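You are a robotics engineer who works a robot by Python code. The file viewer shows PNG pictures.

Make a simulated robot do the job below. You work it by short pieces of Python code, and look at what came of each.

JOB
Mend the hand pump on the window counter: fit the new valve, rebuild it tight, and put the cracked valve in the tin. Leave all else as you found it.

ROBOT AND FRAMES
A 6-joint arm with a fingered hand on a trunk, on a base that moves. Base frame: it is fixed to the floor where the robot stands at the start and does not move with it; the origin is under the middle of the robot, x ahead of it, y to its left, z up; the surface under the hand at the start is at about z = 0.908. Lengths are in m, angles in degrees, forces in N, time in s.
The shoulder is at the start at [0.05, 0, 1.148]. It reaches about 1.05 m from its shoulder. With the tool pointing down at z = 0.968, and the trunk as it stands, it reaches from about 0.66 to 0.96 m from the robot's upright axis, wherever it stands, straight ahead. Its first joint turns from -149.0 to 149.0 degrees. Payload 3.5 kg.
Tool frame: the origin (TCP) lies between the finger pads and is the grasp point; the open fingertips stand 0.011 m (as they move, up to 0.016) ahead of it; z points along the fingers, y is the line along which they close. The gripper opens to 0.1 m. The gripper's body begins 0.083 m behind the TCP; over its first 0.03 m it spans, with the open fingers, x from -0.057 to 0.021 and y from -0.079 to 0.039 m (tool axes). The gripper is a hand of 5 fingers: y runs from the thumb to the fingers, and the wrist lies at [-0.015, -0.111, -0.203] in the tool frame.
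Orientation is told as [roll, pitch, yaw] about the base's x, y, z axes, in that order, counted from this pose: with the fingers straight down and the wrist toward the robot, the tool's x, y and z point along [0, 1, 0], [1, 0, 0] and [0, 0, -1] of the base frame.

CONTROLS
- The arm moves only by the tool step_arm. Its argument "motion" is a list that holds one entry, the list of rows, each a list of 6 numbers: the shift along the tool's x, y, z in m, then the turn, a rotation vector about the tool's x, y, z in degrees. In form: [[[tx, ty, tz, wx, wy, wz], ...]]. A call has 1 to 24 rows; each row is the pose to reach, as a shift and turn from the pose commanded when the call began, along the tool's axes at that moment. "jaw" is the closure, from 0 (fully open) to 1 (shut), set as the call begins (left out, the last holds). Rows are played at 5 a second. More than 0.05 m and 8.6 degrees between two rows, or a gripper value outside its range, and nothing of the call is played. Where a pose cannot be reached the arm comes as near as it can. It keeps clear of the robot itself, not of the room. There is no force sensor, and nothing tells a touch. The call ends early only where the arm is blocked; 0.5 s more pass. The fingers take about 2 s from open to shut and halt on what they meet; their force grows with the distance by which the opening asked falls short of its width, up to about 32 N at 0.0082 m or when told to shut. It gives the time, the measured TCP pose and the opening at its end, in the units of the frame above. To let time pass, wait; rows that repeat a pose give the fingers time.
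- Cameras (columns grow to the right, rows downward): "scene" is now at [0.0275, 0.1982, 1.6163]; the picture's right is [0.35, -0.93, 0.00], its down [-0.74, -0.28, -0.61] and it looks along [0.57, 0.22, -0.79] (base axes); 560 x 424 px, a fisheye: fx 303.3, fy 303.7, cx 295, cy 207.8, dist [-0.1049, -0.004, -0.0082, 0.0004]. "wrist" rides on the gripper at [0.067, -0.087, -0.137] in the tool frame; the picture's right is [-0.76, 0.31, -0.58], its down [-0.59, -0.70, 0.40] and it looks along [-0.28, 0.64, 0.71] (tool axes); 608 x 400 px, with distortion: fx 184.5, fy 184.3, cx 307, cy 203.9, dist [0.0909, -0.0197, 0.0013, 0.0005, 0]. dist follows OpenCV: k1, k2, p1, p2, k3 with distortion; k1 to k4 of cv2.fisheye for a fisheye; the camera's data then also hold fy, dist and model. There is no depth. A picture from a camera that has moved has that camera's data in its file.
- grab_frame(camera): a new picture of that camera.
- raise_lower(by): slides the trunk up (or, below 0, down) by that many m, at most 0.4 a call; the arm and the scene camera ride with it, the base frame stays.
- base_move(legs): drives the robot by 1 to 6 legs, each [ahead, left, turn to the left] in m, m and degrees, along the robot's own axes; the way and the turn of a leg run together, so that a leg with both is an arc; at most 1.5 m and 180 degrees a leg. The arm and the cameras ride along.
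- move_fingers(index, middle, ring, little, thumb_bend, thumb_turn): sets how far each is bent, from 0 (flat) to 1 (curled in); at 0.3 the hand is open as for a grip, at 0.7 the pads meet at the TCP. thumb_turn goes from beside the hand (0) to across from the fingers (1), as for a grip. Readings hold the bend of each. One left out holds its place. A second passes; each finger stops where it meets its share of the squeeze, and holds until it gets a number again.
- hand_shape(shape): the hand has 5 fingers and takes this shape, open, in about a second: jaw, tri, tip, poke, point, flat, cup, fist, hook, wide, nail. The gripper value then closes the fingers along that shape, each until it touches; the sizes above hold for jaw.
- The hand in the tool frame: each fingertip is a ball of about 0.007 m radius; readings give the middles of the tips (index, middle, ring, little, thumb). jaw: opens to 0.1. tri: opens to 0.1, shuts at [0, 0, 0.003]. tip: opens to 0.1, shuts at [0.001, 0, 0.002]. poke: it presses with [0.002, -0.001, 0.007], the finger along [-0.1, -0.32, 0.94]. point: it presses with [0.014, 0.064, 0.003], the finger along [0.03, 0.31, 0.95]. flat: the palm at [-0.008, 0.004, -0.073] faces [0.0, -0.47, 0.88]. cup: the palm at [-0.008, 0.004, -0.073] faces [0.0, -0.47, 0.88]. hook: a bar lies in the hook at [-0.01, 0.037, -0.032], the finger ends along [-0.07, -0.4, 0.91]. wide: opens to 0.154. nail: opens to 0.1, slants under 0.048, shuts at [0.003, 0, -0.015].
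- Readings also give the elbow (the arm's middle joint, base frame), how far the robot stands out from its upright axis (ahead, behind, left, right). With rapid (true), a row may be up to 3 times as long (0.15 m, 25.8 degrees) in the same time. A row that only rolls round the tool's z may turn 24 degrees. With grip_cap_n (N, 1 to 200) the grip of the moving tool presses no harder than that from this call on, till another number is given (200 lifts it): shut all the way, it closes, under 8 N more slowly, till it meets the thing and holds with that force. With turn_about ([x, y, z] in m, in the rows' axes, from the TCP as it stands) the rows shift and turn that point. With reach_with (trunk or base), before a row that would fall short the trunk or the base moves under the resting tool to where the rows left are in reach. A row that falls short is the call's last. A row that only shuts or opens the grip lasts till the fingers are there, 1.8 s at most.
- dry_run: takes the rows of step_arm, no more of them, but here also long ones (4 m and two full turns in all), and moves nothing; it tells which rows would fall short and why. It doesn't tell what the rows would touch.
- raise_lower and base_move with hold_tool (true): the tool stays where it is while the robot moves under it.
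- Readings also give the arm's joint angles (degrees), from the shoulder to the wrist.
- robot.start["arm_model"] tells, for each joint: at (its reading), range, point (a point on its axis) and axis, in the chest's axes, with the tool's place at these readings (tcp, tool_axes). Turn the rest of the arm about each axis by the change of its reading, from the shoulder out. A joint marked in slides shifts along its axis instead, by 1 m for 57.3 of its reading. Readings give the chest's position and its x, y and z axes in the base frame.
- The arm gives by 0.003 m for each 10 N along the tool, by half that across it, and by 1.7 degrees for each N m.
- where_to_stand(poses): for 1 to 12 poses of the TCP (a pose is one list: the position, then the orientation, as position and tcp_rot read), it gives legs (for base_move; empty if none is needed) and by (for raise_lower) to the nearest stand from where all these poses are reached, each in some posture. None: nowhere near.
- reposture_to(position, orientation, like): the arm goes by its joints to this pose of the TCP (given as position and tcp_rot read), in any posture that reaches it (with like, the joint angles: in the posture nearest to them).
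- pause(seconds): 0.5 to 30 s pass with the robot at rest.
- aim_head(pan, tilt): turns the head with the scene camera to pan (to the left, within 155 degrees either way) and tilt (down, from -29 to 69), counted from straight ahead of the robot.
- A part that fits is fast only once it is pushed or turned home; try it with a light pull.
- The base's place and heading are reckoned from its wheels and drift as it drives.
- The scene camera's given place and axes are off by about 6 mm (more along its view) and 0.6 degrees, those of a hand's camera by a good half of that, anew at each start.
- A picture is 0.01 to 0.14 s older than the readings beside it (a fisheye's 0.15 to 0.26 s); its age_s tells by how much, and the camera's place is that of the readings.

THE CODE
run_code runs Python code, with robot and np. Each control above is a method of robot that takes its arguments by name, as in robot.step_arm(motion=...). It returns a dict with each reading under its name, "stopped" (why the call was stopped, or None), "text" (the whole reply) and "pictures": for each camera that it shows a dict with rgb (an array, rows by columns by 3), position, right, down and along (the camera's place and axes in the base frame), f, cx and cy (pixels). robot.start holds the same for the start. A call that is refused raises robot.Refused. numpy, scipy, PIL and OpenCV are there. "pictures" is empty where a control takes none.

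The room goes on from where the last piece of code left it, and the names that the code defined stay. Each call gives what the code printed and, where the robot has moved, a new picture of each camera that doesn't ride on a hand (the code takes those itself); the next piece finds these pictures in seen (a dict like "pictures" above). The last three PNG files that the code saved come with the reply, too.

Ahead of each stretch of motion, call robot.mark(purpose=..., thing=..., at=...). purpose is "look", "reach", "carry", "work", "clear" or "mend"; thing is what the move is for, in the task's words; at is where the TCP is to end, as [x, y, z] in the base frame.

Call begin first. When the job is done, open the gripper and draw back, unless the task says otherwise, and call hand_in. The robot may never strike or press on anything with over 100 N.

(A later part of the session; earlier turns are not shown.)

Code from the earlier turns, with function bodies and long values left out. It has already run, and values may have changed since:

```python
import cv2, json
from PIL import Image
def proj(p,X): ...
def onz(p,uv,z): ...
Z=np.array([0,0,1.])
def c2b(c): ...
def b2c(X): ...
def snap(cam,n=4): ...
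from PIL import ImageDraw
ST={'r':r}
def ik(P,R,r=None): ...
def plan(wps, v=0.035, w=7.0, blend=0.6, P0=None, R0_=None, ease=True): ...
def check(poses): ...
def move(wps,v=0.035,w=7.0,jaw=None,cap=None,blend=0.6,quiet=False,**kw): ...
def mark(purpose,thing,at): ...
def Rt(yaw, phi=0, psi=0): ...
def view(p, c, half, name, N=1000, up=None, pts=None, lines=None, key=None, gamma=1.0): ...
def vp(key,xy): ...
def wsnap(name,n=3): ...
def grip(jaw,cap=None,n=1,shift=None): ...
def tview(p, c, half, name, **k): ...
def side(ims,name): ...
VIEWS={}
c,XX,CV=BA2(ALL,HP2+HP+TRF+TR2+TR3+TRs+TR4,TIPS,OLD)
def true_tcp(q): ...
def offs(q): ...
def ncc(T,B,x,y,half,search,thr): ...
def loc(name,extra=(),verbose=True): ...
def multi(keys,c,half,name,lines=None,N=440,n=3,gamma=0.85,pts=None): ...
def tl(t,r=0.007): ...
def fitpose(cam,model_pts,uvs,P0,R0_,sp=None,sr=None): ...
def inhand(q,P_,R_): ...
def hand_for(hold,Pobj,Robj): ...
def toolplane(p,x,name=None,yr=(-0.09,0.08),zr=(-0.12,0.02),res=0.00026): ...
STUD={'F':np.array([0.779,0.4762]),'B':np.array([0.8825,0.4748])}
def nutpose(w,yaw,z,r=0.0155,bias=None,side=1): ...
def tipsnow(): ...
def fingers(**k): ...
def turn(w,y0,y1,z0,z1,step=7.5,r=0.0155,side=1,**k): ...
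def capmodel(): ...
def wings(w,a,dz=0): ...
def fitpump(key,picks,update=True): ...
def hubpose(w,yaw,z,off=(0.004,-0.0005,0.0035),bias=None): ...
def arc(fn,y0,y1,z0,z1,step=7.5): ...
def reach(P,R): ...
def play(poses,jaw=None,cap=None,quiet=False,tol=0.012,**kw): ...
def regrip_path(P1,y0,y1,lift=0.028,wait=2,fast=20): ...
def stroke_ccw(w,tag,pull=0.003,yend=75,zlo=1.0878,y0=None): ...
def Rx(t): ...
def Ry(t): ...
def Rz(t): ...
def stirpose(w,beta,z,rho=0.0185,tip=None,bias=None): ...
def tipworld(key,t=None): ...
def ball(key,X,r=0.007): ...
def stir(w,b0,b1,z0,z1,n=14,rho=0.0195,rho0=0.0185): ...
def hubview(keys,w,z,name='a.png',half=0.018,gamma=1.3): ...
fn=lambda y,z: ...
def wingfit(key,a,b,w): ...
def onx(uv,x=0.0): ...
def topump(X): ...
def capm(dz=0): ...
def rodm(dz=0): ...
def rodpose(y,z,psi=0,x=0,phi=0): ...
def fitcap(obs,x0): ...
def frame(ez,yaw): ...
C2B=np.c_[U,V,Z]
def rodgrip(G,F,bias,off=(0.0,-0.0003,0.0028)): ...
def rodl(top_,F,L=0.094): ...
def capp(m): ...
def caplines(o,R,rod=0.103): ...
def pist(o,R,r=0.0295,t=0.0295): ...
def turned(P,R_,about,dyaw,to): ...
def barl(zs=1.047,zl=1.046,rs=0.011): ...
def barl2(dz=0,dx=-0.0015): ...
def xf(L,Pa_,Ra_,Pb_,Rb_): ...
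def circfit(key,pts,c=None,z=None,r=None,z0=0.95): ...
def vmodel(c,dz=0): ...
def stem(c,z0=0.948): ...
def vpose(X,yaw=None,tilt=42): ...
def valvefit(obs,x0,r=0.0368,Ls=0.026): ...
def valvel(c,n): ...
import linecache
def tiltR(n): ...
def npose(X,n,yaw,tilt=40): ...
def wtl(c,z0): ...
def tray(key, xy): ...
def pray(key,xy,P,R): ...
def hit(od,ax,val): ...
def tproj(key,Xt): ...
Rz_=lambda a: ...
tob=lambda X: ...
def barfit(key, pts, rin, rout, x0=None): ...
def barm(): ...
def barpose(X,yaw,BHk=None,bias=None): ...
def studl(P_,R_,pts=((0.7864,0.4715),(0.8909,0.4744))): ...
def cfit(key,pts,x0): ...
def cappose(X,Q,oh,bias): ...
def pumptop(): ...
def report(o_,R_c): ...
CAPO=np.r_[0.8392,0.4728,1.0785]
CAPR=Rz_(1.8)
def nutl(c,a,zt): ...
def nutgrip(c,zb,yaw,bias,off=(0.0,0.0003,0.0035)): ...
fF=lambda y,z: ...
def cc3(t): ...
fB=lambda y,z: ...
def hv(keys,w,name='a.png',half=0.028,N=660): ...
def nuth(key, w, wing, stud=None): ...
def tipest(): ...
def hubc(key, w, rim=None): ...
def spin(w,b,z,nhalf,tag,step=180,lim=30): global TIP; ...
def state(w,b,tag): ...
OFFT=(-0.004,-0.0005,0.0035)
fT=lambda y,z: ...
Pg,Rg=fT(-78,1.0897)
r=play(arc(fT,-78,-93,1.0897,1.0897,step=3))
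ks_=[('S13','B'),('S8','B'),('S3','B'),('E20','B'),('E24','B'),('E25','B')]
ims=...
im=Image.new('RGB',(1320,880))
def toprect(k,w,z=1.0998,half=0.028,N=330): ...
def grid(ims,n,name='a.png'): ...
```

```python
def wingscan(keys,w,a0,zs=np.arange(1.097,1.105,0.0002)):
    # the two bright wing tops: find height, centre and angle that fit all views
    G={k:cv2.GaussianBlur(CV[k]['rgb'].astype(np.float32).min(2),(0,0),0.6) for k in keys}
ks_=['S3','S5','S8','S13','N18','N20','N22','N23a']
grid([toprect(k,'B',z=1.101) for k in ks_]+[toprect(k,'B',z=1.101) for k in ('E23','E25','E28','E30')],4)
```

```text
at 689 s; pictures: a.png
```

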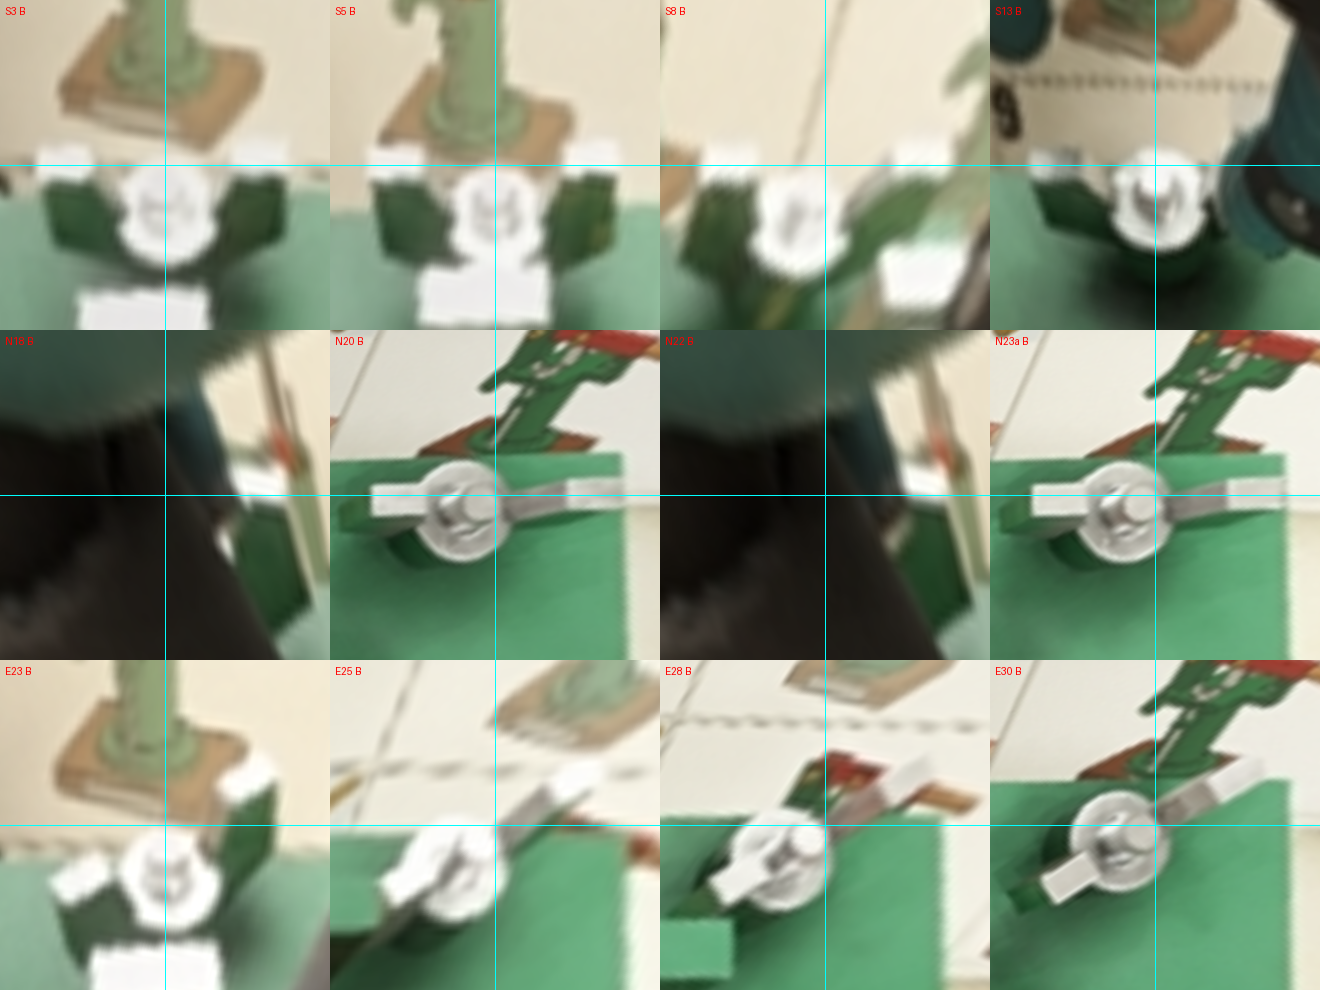

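```python
grid([toprect(k,'B',z=1.0905,half=0.016,N=660) for k in ('N23a','E30','N24a','E29')],2)
for k in ('N23a','E30','N24a','E29'): print(k,b2c(CV[k]['position']))
```

```text
N23a [0.8563 0.5524 1.2294]
E30 [0.8599 0.5548 1.2309]
N24a [0.8584 0.5526 1.2292]
E29 [0.8364 0.569  1.2308]
at 689 s; pictures: a.png
```

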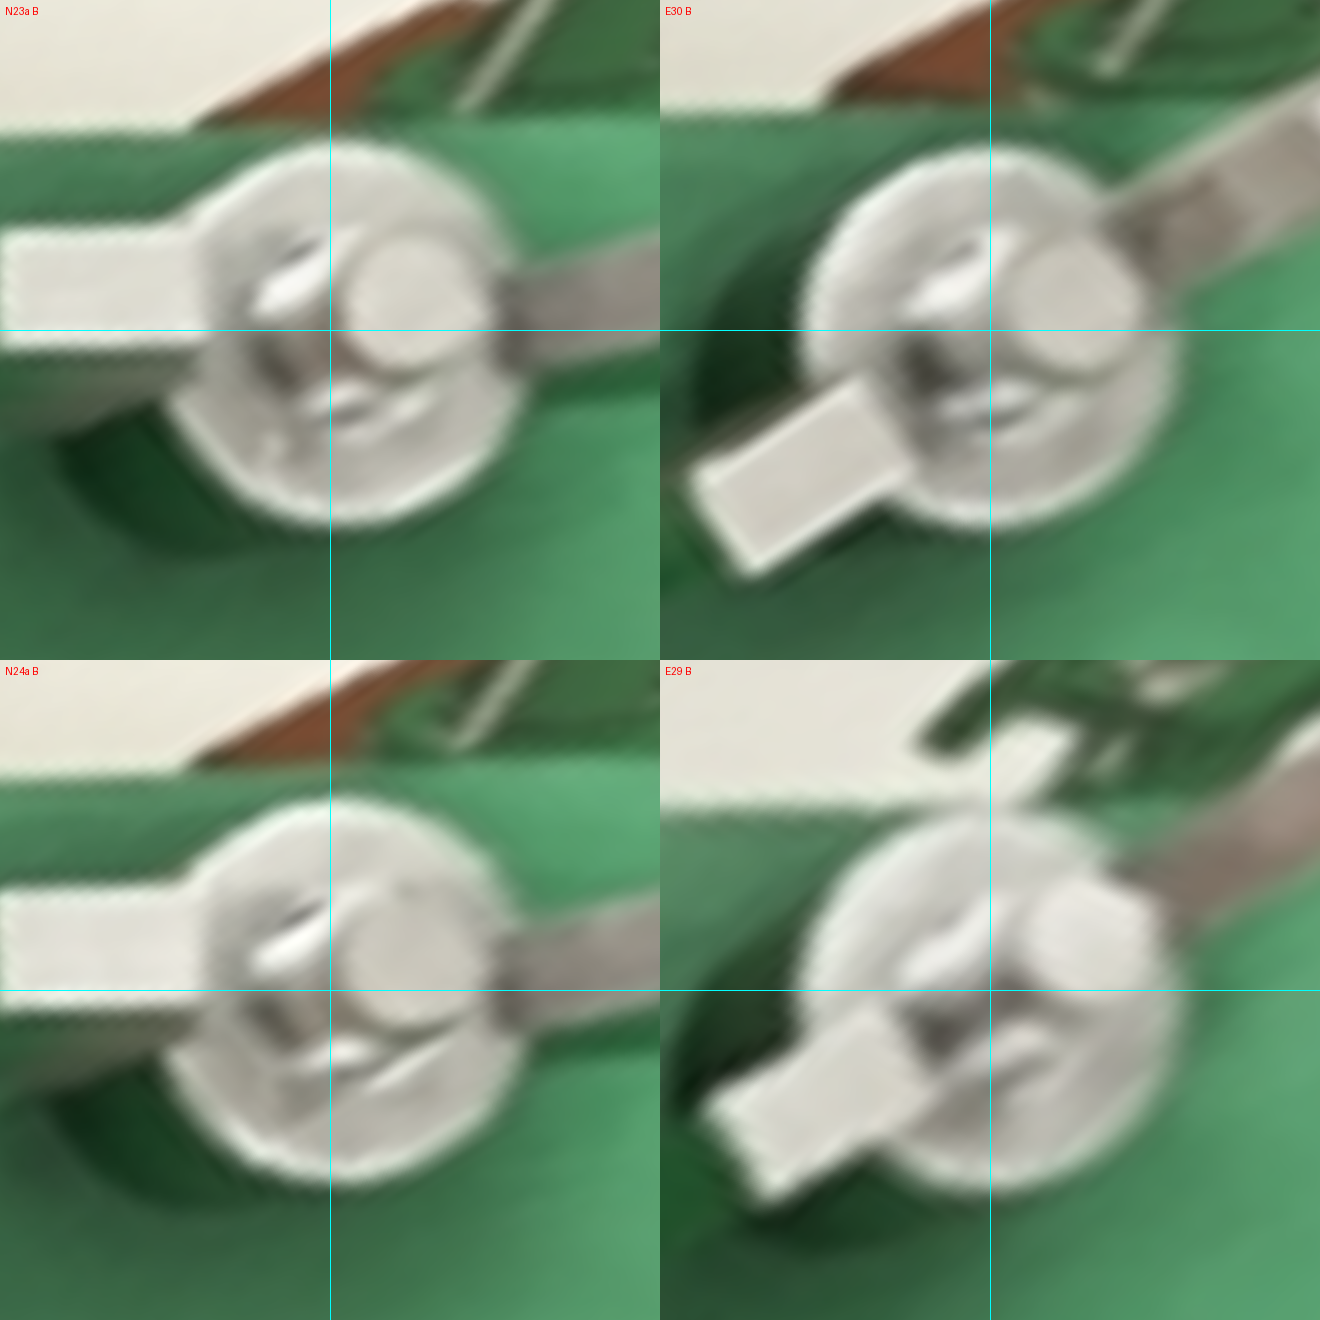

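```python
ims=[view(CV[k],np.array([0.835,0.47,1.085]),0.095,None,N=680,key=k+'c',gamma=0.8,lines=caplines(CAPO,CAPR,0.055)) for k in ('E20','E25','E30')]
ims.append(view(CV['N23a'],np.array([0.835,0.47,1.085]),0.095,None,N=680,key='N23c',gamma=0.8,lines=caplines(CAPO,CAPR,0.055)))
grid(ims,2)
```

```text
at 689 s; pictures: a.png
```

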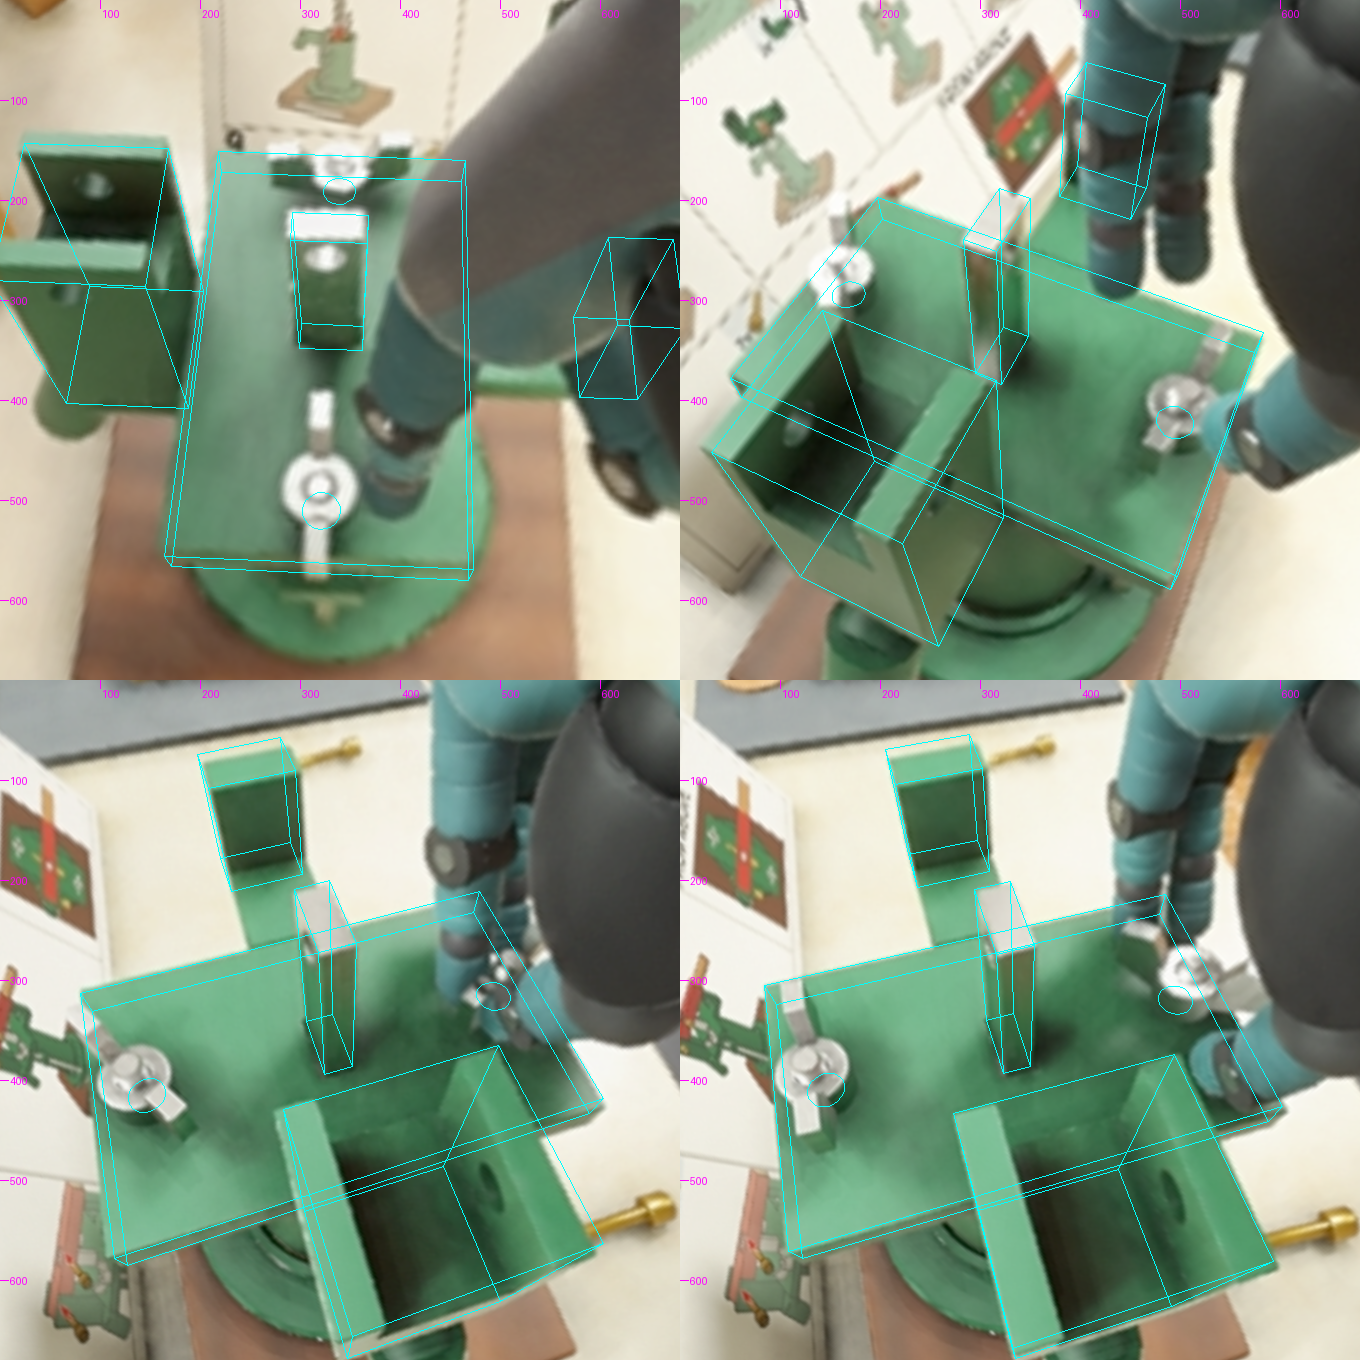

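```python
view(CV['E30'],np.array([0.835,0.475,1.085]),0.098,'a.png',N=1300,key='E30c',gamma=0.8)
view(CV['N23a'],np.array([0.835,0.475,1.085]),0.098,'b.png',N=1300,key='N23c',gamma=0.8)
```

```text
at 689 s; pictures: a.png, b.png
```

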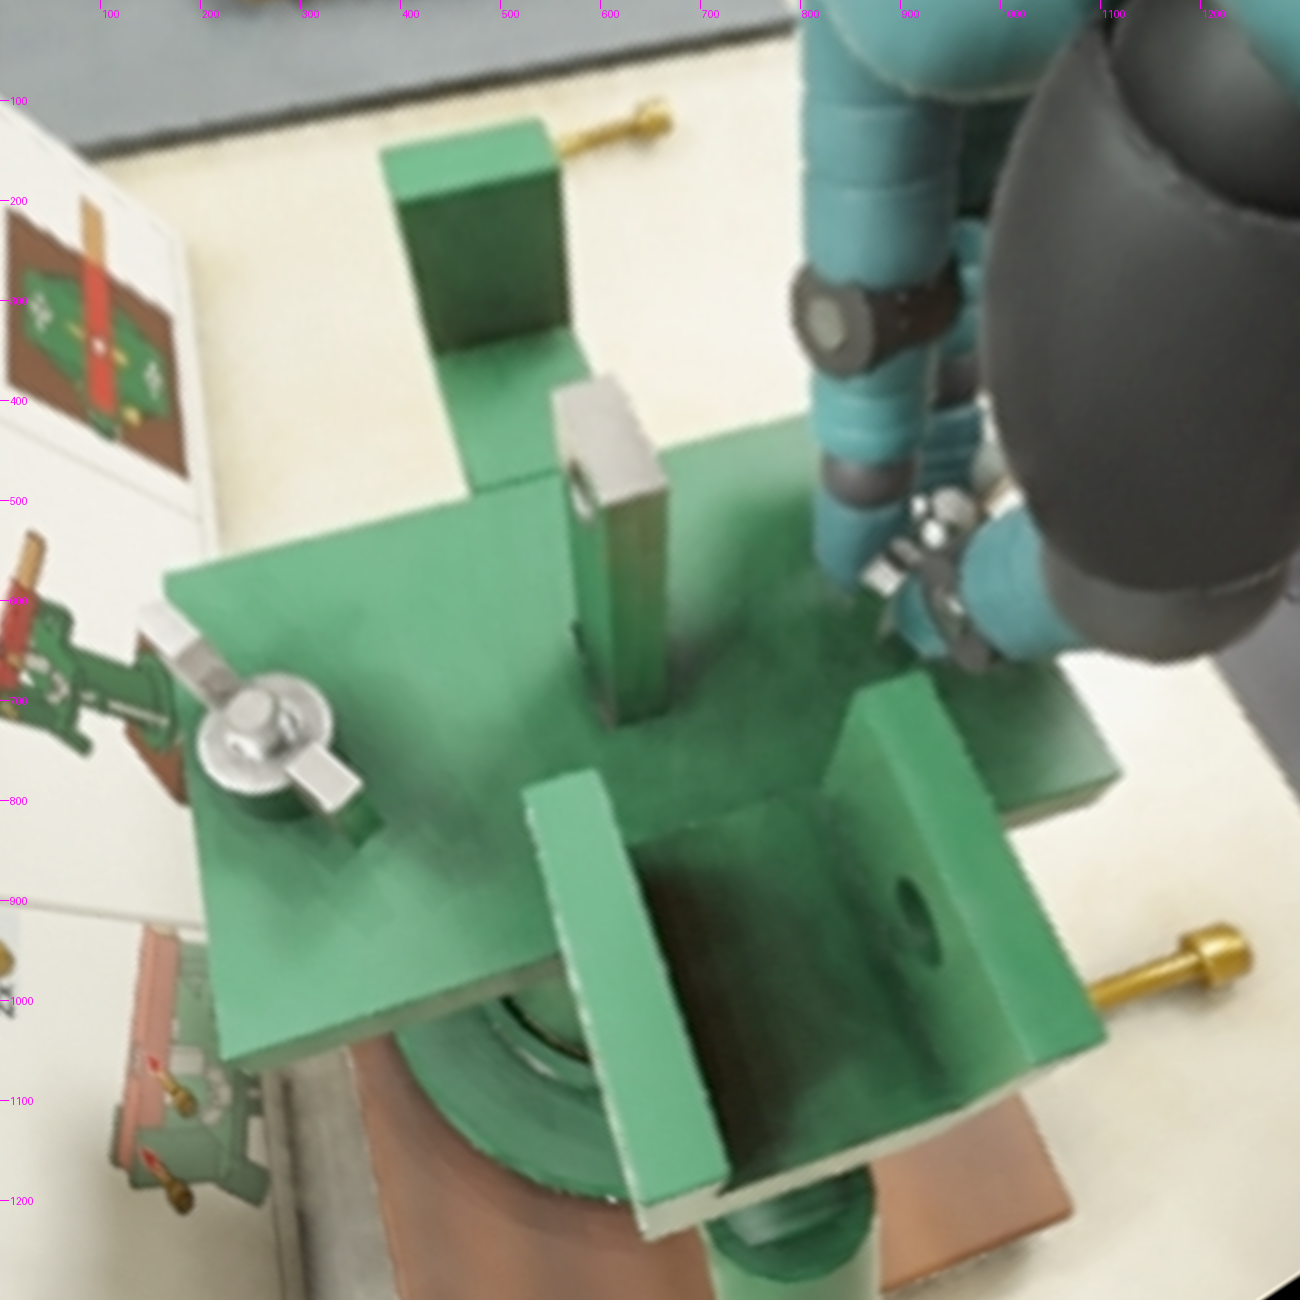

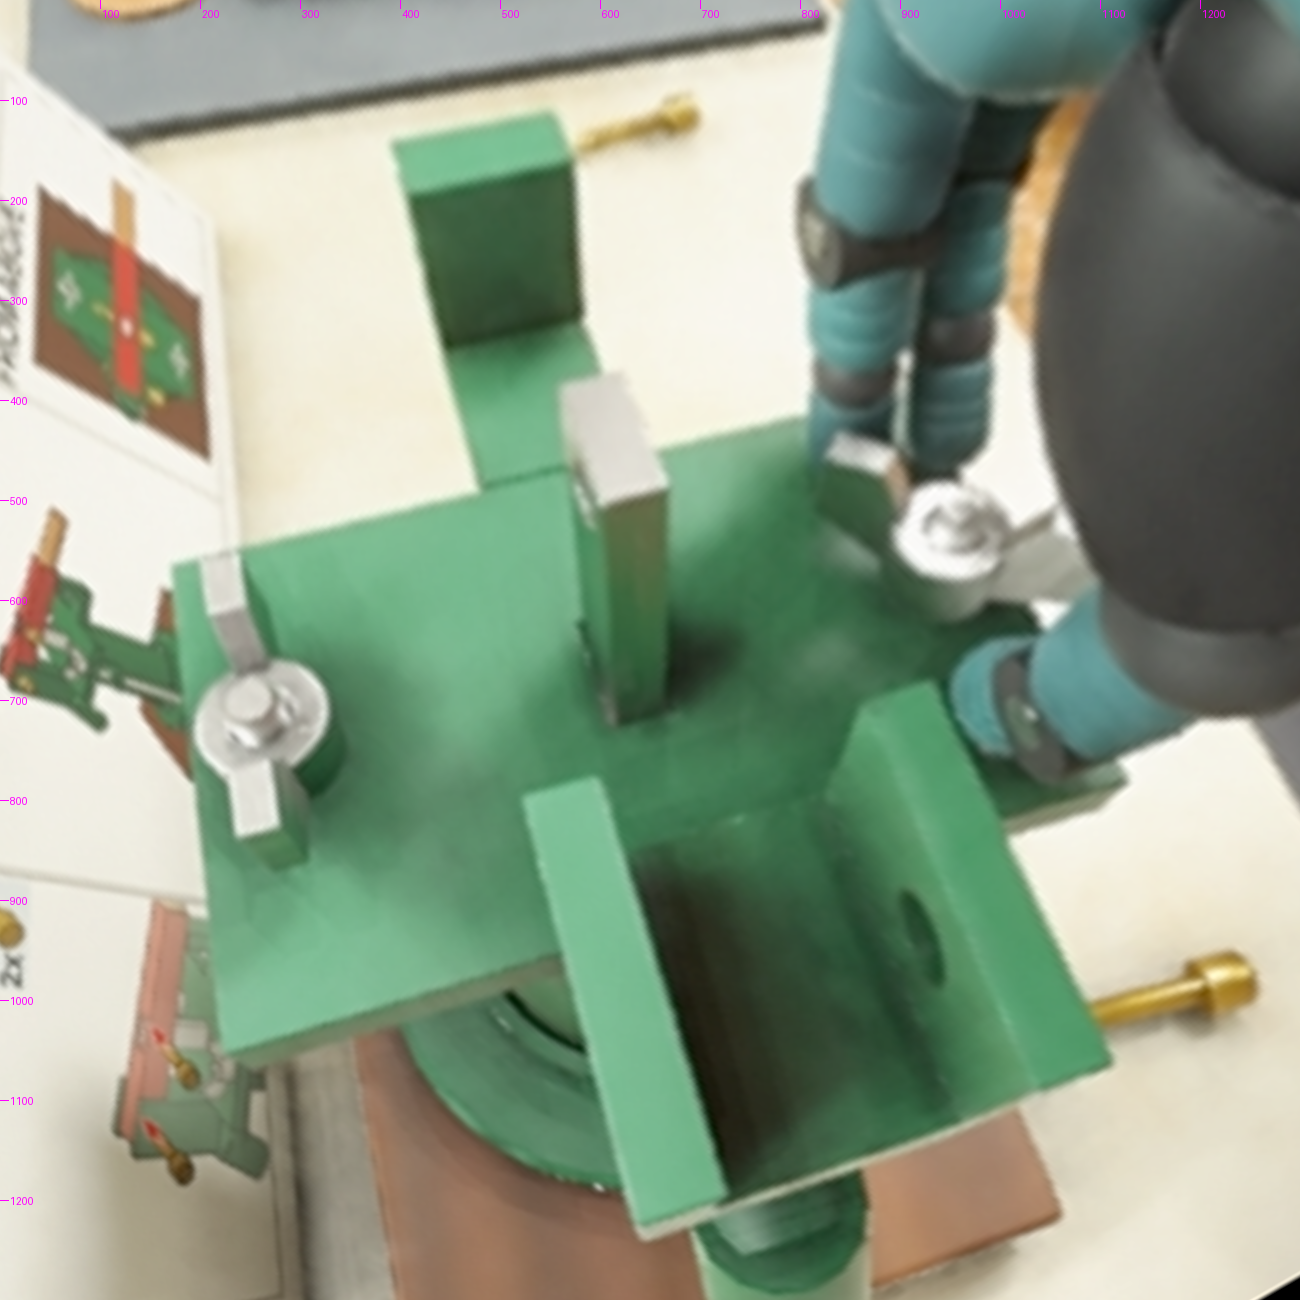

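```python
kBi=(0.01967,0.04055,0.05777)
oA,RA=fitcap([('E30c',n,xy) for n,xy in [('BR',(164,575)),('BL',(222,1060)),('FL',(1124,772)),('kFo',(1108,1037)),('kBo',(641,1209)),('kFi',(925,669)),(kBi,(523,791)),('pBi',(396,202)),('pFi',(560,165))]],[0.84,0.473,1.078,0,0,2])
oB,RB=fitcap([('N23c',n,xy) for n,xy in [('BR',(172,565)),('BL',(224,1052)),('FL',(1128,780)),('kFo',(1113,1063)),('kBo',(635,1228)),('kFi',(933,679)),(kBi,(523,798)),('pBi',(408,194)),('pFi',(573,159))]],[0.84,0.473,1.078,0,0,2])
print(np.round((oA-oB)*1000,2))
for k,xy in (('E30c',(255,709)),('N23c',(249,699))): print(b2c(onz(*vp(k,xy),1.0965)))
```

```text
o [0.8398 0.4739 1.0795] pump [-0.0002  0.0005  1.0795] rpy [0.5 0.2 0.5] res [-0.4, 0.2, -0.0, 0.3, -0.0, 0.2, -0.1, 0.5, 0.4, -0.3, -0.6, -0.0, 0.1, -0.3, 0.6, -0.2, -0.0, -0.3]
o [0.8389 0.4741 1.0797] pump [-0.0011  0.0007  1.0797] rpy [0.4 0.1 1.4] res [-0.2, 0.3, -0.3, 0.1, 0.2, 0.1, 0.1, 0.2, 0.3, -0.2, -0.9, 0.2, 0.1, -0.2, 0.7, -0.2, 0.0, -0.3]
[ 0.88 -0.17 -0.23]
[0.8905 0.4742 1.0965]
[0.8911 0.4741 1.0965]
at 689 s; pictures: none, as the robot has not moved
```

```python
P_,R_=true_tcp(CV['E8'])
gl=[[b2c(P_+R_@np.array([0,y,z])) for z in (0.01,-0.12)] for y in np.arange(-0.08,0.081,0.02)]+[[b2c(P_+R_@np.array([0,y,z])) for y in (-0.08,0.08)] for z in np.arange(0,-0.121,-0.02)]
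a=view(CV['se8'],b2c(P_+R_@np.array([0,0,-0.04])),0.09,None,N=680,key='se8',lines=gl,gamma=0.7)
gl=[[np.array([0,y,z]) for z in (0.01,-0.08)] for y in np.arange(-0.08,0.061,0.02)]+[[np.array([0,y,z]) for y in (-0.08,0.06)] for z in np.arange(0,-0.081,-0.02)]
b=tview(CV['E29'],np.array([0,-0.015,-0.025]),0.07,None,N=680,key='E29t',lines=gl,gamma=0.6)
side([a,b],'a.png')
for k in ('E29','E8'): print(VIEWS[k]['tips'].tolist())
for yaw in (75,90,105,120,135,150,165): print(yaw,np.round(ik(*hubpose('B',yaw,1.092)),0),reach(*hubpose('B',yaw,1.092))[:60])
```

```text
[[0.0085, 0.0108, 0.0033], [-0.0091, 0.0156, 0.0044], [-0.0229, -0.0167, -0.0415], [-0.0325, -0.0158, -0.0491], [0.0, -0.0176, 0.0026]]
[[0.0081, 0.0134, 0.0046], [-0.0087, 0.0096, 0.0037], [-0.0234, -0.0196, -0.055], [-0.0317, -0.0174, -0.0617], [-0.0004, -0.0124, 0.0035]]
75 [ -6.  97.   0.  16.  34. -83. -69.] ok
90 [ -6.  97.   0.  17.  37. -92. -82.] row 1 (row 1: joint 5 at its end (1 is at the shoulder); sho
105 [  -7.   97.    0.   19.   37. -101.  -93.] row 1 (row 1: joint 5 at its end (1 is at the shoulder); sho
120 [  -8.   96.    0.   20.   36. -109. -105.] row 1 (row 1: joint 5 at its end (1 is at the shoulder); sho
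135 [  -9.   96.    0.   22.   32. -116. -117.] row 1 (row 1: joint 5 at its end (1 is at the shoulder); sho
150 [ -10.   96.    0.   23.   27. -123. -131.] row 1 (row 1: joint 5 at its end (1 is at the shoulder); sho
165 [ -12.   96.    0.   23.   20. -128. -146.] row 1 (row 1: joint 5 at its end (1 is at the shoulder); sho
at 689 s; pictures: scene, a.png
```

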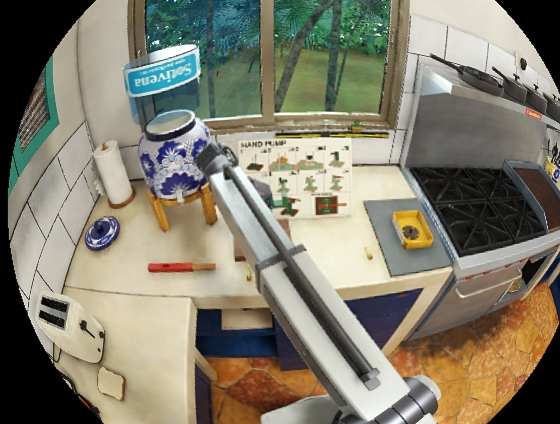

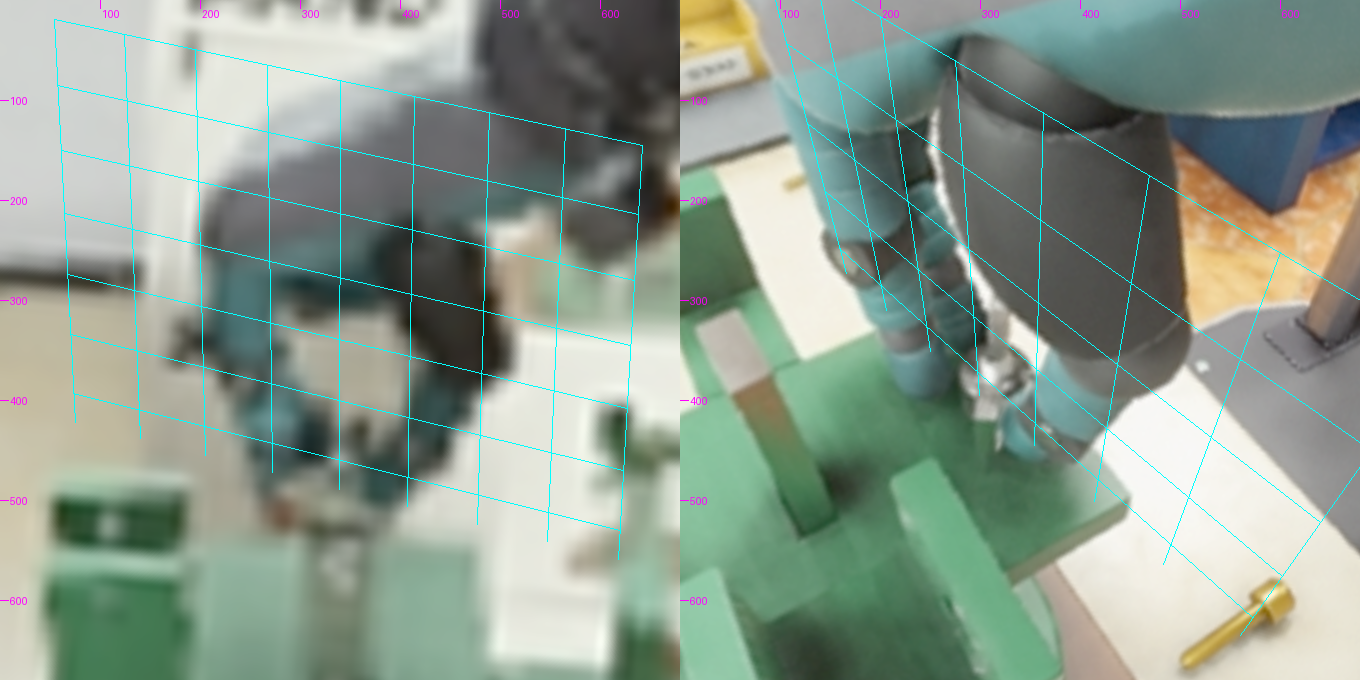

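```python
BN=c2b((0.0008,-0.0004,0.0008))
Pg,Rg=fT(75,1.0905)
mark('reach','front wing nut, fresh grip',Pg)
ps=regrip_path(Pg,-93,75,wait=2);print(check(ps))
play(ps[:-3],jaw=0.65,quiet=True)
snap('wrist',1);wsnap('E31',3);q=loc('E31');T_=tipsnow()
a=view(q,np.r_[STUD['F'],1.10],0.045,None,N=660,key='E31',lines=[ball('E31',tipworld('E31',t)) for t in T_[[0,1,4]]]+nutl(STUD['F'],-58,1.0895))
side([a,toprect('E31','F',z=1.0995,N=660)],'a.png')
```

```text
rows 16; pan -26..-7 lift 97..102 slide 5.2..13.3 r4 -37..34 pitch -112..-65 r6 -68..108
E31 cam-cmd mm [1.2 1.3 1.3] deg [ 0.26 -0.45  0.14]
E31 n 70 med px 0.19 true-cmd mm [0.9 0.2 1.7] deg [ 0.23 -0.47  0.1 ]
at 693 s; pictures: scene, a.png
```

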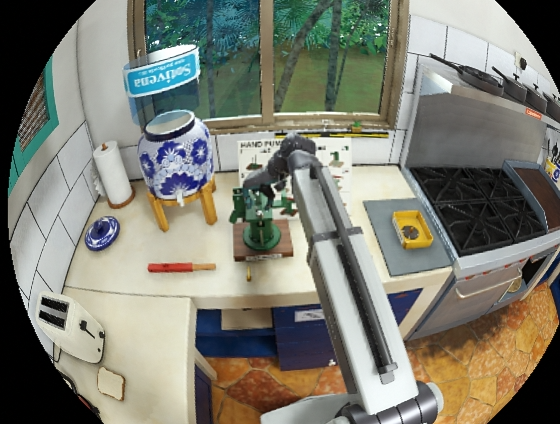

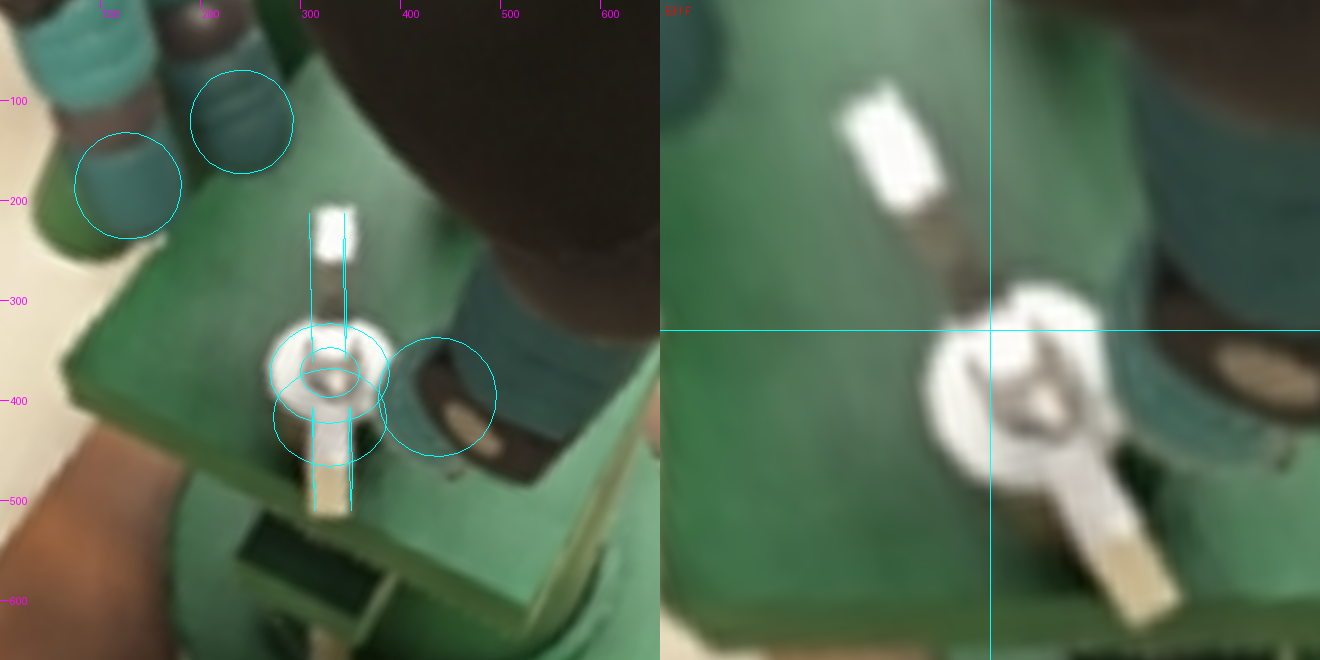

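```python
play(ps[-3:],quiet=True)
mark('work','tighten the front wing nut',fT(45,1.0905)[0])
grip(1.0,200)
r=play(arc(fT,75,60,1.0905,1.0905,step=3),quiet=True);print(r['fingertips'])
wsnap('E32',2);loc('E32')
r=play(arc(fT,60,40,1.0905,1.0905,step=4));print(r['fingertips'])
wsnap('E33',2);loc('E33')
ims=[view(CV[k],np.r_[STUD['F'],1.093],0.04,None,N=680,key=k,lines=nutl(STUD['F'],119,1.0895)+caplines(oA,RA,0)[:2]) for k in ('E32','E33')];side(ims,'a.png')
```

```text
t 696.0 tcp(c) [0.7811 0.472  1.0937] err mm [-2.  -1.6  0.5] rot err [ 0.3 -0.2 -0.1] gap 0.0065 stop None q [-7.4, 98.0, 0.0, 9.1, 34.5, -83.6, -67.8] chestz 1.2063
tips [[0.007, -0.0022, -0.0015], [-0.0108, 0.0111, 0.0038], [-0.0238, -0.018, -0.0463], [-0.032, -0.0167, -0.0542], [-0.0014, -0.0103, 0.0007]] bend [0.74, 0.67, 0.96, 0.99, 0.65, 1.0]
[[0.0057, -0.0016, -0.0007], [-0.0091, 0.0123, 0.0034], [-0.0235, -0.0198, -0.0553], [-0.0324, -0.0164, -0.0617], [-0.0027, -0.0107, 0.0003]]
E32 cam-cmd mm [-1.6  0.1  1.7] deg [0.09 0.23 0.53]
E32 n 42 med px 0.23 true-cmd mm [-1.  -0.4  0.7] deg [-0.02  0.26  0.59]
t 699.6 tcp(c) [0.7809 0.4774 1.092 ] err mm [-3.8  1.9 -1.2] rot err [0.4 0.3 0.6] gap 0.0065 stop None q [-11.1, 98.7, 0.0, 6.1, 19.7, -67.1, -32.6] chestz 1.2068
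[[0.0045, -0.0047, -0.0022], [-0.0088, 0.0115, 0.0019], [-0.0235, -0.0198, -0.0553], [-0.0324, -0.0164, -0.0617], [-0.0077, -0.0108, 0.0002]]
E33 cam-cmd mm [-3.6  3.4 -0.7] deg [0.54 0.28 0.73]
E33 n 73 med px 0.16 true-cmd mm [-2.4  2.5 -0.1] deg [0.39 0.19 0.84]
at 700 s; pictures: scene, a.png
```

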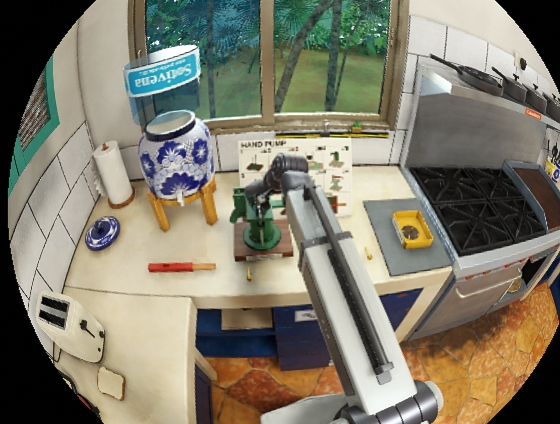

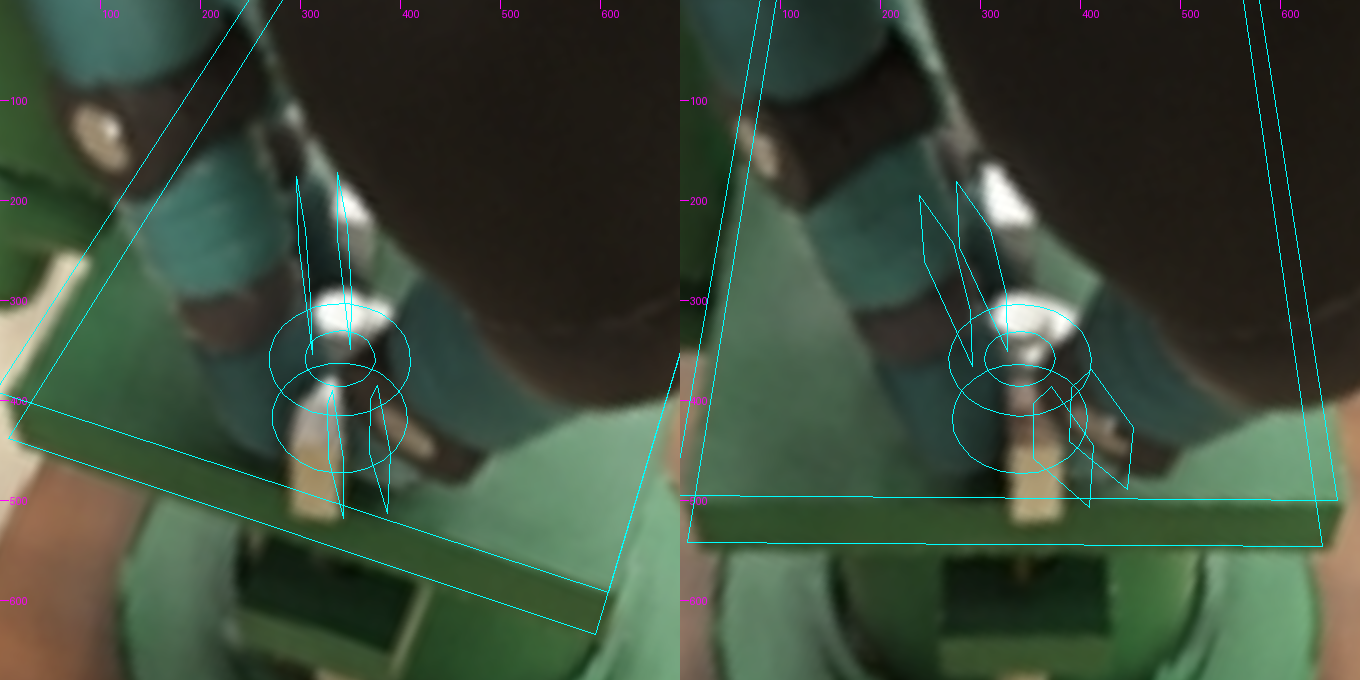

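```python
def tiltnut(w,yaw,z,off=OFFT,th=13,bias=None):
    R_=Rt(yaw)@Rx(th);return c2b((*STUD[w],z))-R_@np.array(off)-(BN if bias is None else bias),R_
STUD['B']=np.array([0.8908,0.4744])
BN=c2b((0.001,-0.0003,0.0008))
YB=31-43
Pg,Rg=tiltnut('B',YB,1.0922)
Pa,Ra=ST['P'].copy(),ST['R'].copy()
mark('clear','front wing nut',Pa+Z*0.05)
r=play([(Pa,Rt(43)),(Pa,Rt(48)),(Pa,Rt(50))],jaw=0.66,quiet=True)
mark('reach','back wing nut, to tighten it',Pg)
ps=plan([(Pa+Z*0.028,Rt(46),0.014),(Pa+c2b((0.025,-0.008,0.06)),Rt(28)@Rx(4),0.028),(Pg+c2b((-0.008,0,0.06)),Rt(YB+6)@Rx(12),0.028),(Pg+Z*0.027,Rg,0.014)],w=7.5,blend=0.6);print(check(ps))
play(ps[:4],quiet=True);wsnap('E34',2);loc('E34')
r=play(ps[4:],jaw=0.69);print(r['fingertips'])
snap('wrist',1);wsnap('E35',3);q=loc('E35');T_=tipsnow()
a=view(q,np.r_[STUD['B'],1.105]-[0.015,0,0],0.06,None,N=760,key='E35',gamma=0.8,lines=[ball('E35',tipworld('E35',t)) for t in T_[[0,1,4]]]+nutl(STUD['B'],31,1.0897))
side([a,toprect('E34','F',z=1.0995,N=560)],'a.png')
```

```text
rows 13; pan -16..-10 lift 99..104 slide 6.8..14.1 r4 -11..24 pitch -80..-71 r6 -42..27
E34 cam-cmd mm [ 1.4 -1.1 -0. ] deg [ 0.26 -0.27  0.23]
E34 n 96 med px 0.11 true-cmd mm [ 2.1 -1.3 -0.8] deg [ 0.31 -0.29  0.27]
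t 704.4 tcp(c) [0.893  0.4778 1.1211] err mm [ 1.2 -0.5 -0.6] rot err [-0.  -0.2 -0.1] gap 0.0295 stop None q [-16.1, 100.9, 0.0, 14.2, -11.0, -79.4, 27.3] chestz 1.2064
[[0.0081, 0.0229, 0.0038], [-0.0078, 0.0233, 0.004], [-0.0242, -0.017, -0.0411], [-0.0328, -0.0157, -0.0491], [0.0, -0.0239, 0.0032]]
E35 cam-cmd mm [ 3.5 -1.2 -0.6] deg [-0.2  -0.25  0.08]
E35 n 180 med px 0.16 true-cmd mm [ 2.  -1.  -0.1] deg [-0.19 -0.2   0.  ]
at 704 s; pictures: scene, a.png
```

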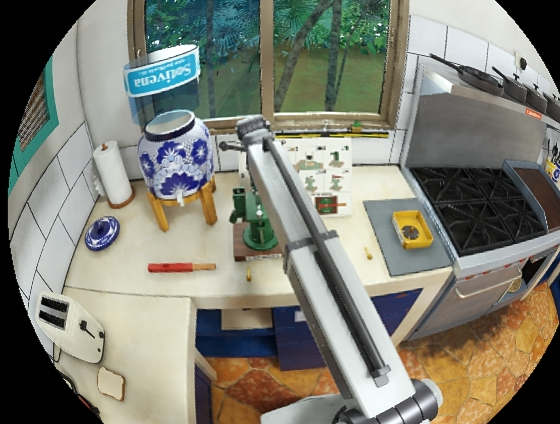

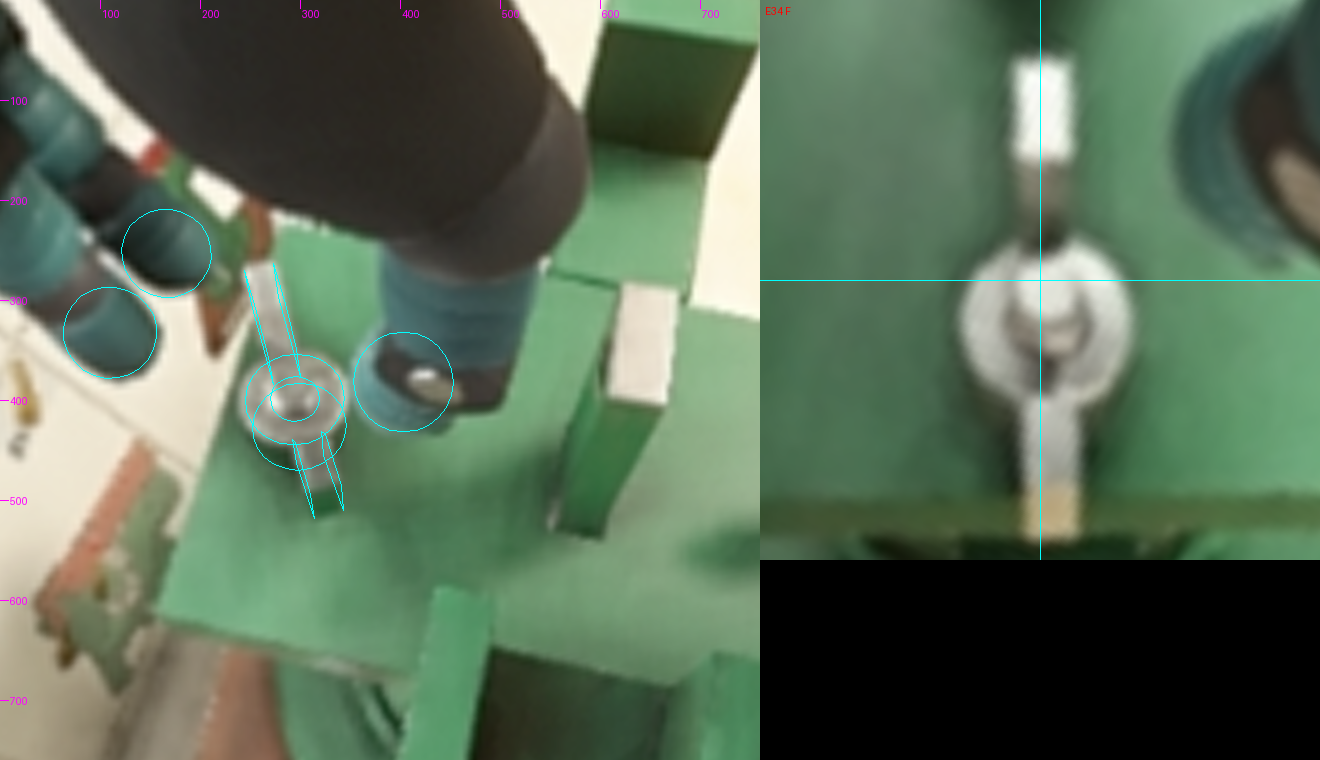

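```python
BN=c2b((0.0016,-0.0007,0.0003))
fTB=lambda y,z: tiltnut('B',y,z)
Pg,Rg=fTB(YB,1.0922)
move([(Pg,Rg)],v=0.01,quiet=True)
mark('work','tighten the back wing nut',fTB(YB-60,1.0922)[0])
grip(1.0,200)
r=play(arc(fTB,YB,YB-18,1.0922,1.0922,step=3.5));print(r['fingertips'])
wsnap('E36',2);loc('E36')
r=play(arc(fTB,YB-18,YB-40,1.0922,1.0922,step=4.5));print(r['fingertips'])
wsnap('E37',2);loc('E37')
ims=[view(CV[k],np.r_[STUD['B'],1.095]-[0.008,0,0],0.05,None,N=680,key=k,gamma=0.8,lines=nutl(STUD['B'],31,1.0897)+caplines(oA,RA,0)[:2]) for k in ('E36','E37')];side(ims,'a.png')
```

```text
t 706.8 tcp(c) [0.8913 0.4776 1.095 ] err mm [ 0.  -1.1 -0.2] rot err [-0.2 -0.2  0. ] gap 0.0144 stop None q [-16.1, 98.9, 0.0, 13.9, -11.1, -77.4, 27.7] chestz 1.2064
tips [[0.0093, 0.01, 0.0033], [-0.0083, 0.0172, 0.0048], [-0.0242, -0.017, -0.0411], [-0.0337, -0.0158, -0.0479], [-0.0003, -0.0151, 0.0018]] bend [0.67, 0.62, 0.94, 0.95, 0.63, 1.0]
t 709.0 tcp(c) [0.8928 0.4785 1.0992] err mm [0.5 0.6 4. ] rot err [ 0.2 -0.5 -0.3] gap 0.0 stop None q [-17.5, 99.0, 0.0, 14.4, -17.3, -82.1, 46.8] chestz 1.2065
[[0.0063, -0.0066, -0.0034], [-0.0066, 0.0132, 0.0048], [-0.0227, -0.0195, -0.055], [-0.0322, -0.0175, -0.0619], [-0.0056, -0.0002, -0.0032]]
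E36 cam-cmd mm [3.  0.6 4.4] deg [ 0.14 -0.52 -0.12]
E36 n 244 med px 0.13 true-cmd mm [ 2.3 -0.1  4.3] deg [ 0.09 -0.43 -0.16]
t 711.8 tcp(c) [0.8968 0.4793 1.0994] err mm [3.6 2.7 4.2] rot err [ 0.1 -0.8  0. ] gap 0.0 stop None q [-18.8, 98.9, 0.0, 15.5, -22.5, -89.6, 68.2] chestz 1.2064
[[0.0025, -0.015, -0.0086], [-0.0068, 0.0103, 0.004], [-0.0224, -0.0196, -0.0556], [-0.0314, -0.0168, -0.0619], [-0.0079, 0.0004, -0.0026]]
E37 cam-cmd mm [4.6 1.4 4.8] deg [-0.05 -0.77  0.33]
E37 n 320 med px 0.14 true-cmd mm [3.6 0.9 5.3] deg [-0.17 -0.72  0.35]
at 712 s; pictures: scene, a.png
```

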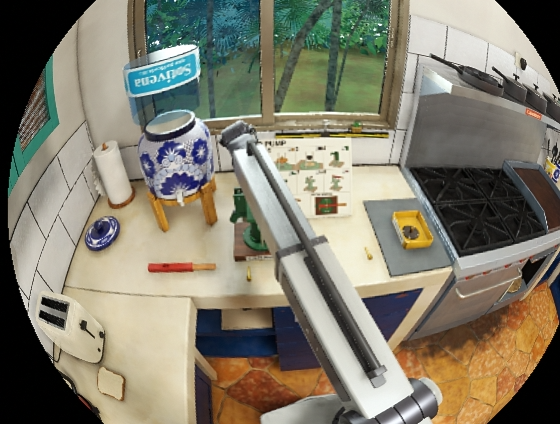

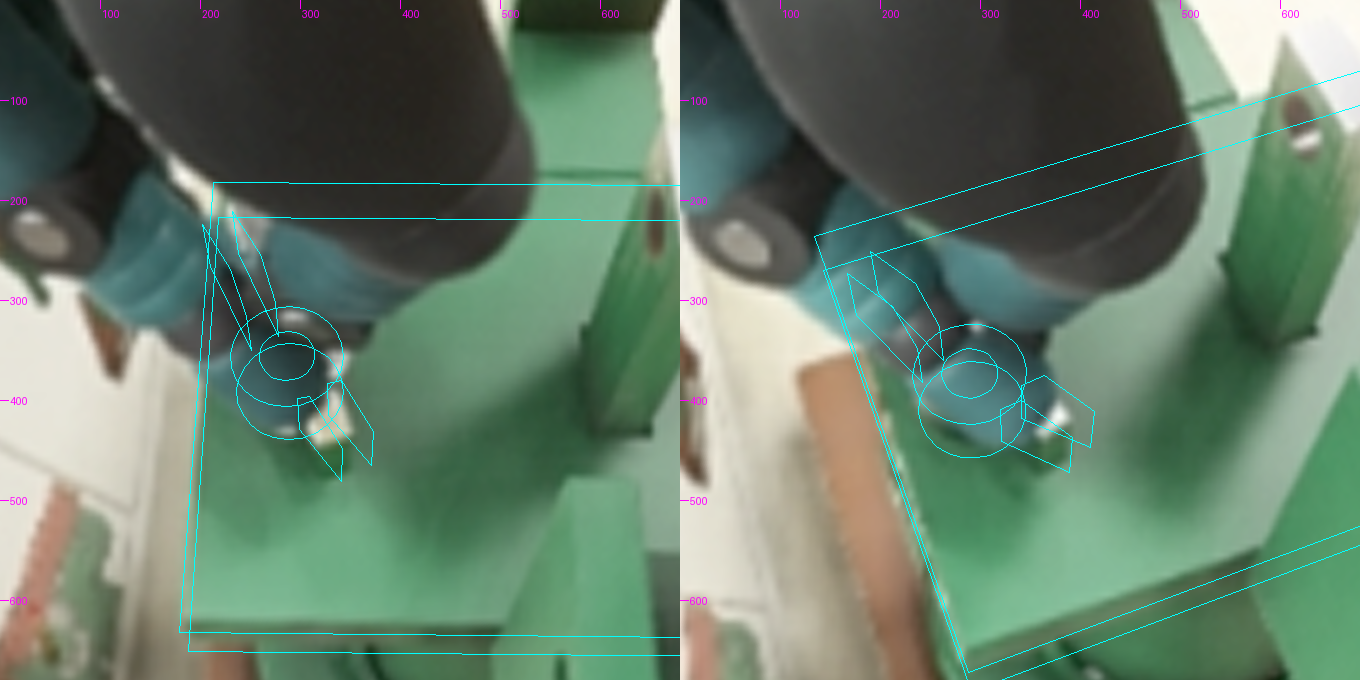

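```python
Pa,Ra=ST['P'].copy(),ST['R'].copy()
P1,R1=fTB(YB-30,1.0945)
r=play([((Pa+P1)/2,fTB(YB-35,1)[1]),(P1,R1),(P1,R1)],jaw=0.67);print(r['fingertips'])
snap('wrist',1);wsnap('E38',4);q=loc('E38');T_=tipsnow()
view(q,np.array([0.865,0.475,1.09]),0.075,'a.png',N=1100,key='E38',gamma=0.8,lines=caplines(oA,RA,0.054))
side([toprect('E38','B',z=1.0997,N=500),toprect('E38','F',z=1.0995,N=500)],'b.png')
```

```text
t 712.8 tcp(c) [0.8954 0.4714 1.0983] err mm [ 2.6 -5.8  0.8] rot err [-0.1 -0.1 -0.5] gap 0.0298 stop None q [-18.0, 99.0, 0.0, 15.0, -20.8, -86.5, 58.6] chestz 1.2053
[[0.0089, 0.0256, 0.0036], [-0.0093, 0.027, 0.0045], [-0.0241, -0.0177, -0.0412], [-0.0334, -0.016, -0.0488], [-0.0023, -0.0102, -0.0018]]
E38 cam-cmd mm [ 4.4 -6.7  2.9] deg [-0.17 -0.21 -0.42]
E38 n 266 med px 0.14 true-cmd mm [ 3.5 -7.9  3.1] deg [-0.36 -0.17 -0.37]
at 713 s; pictures: scene, a.png, b.png
```

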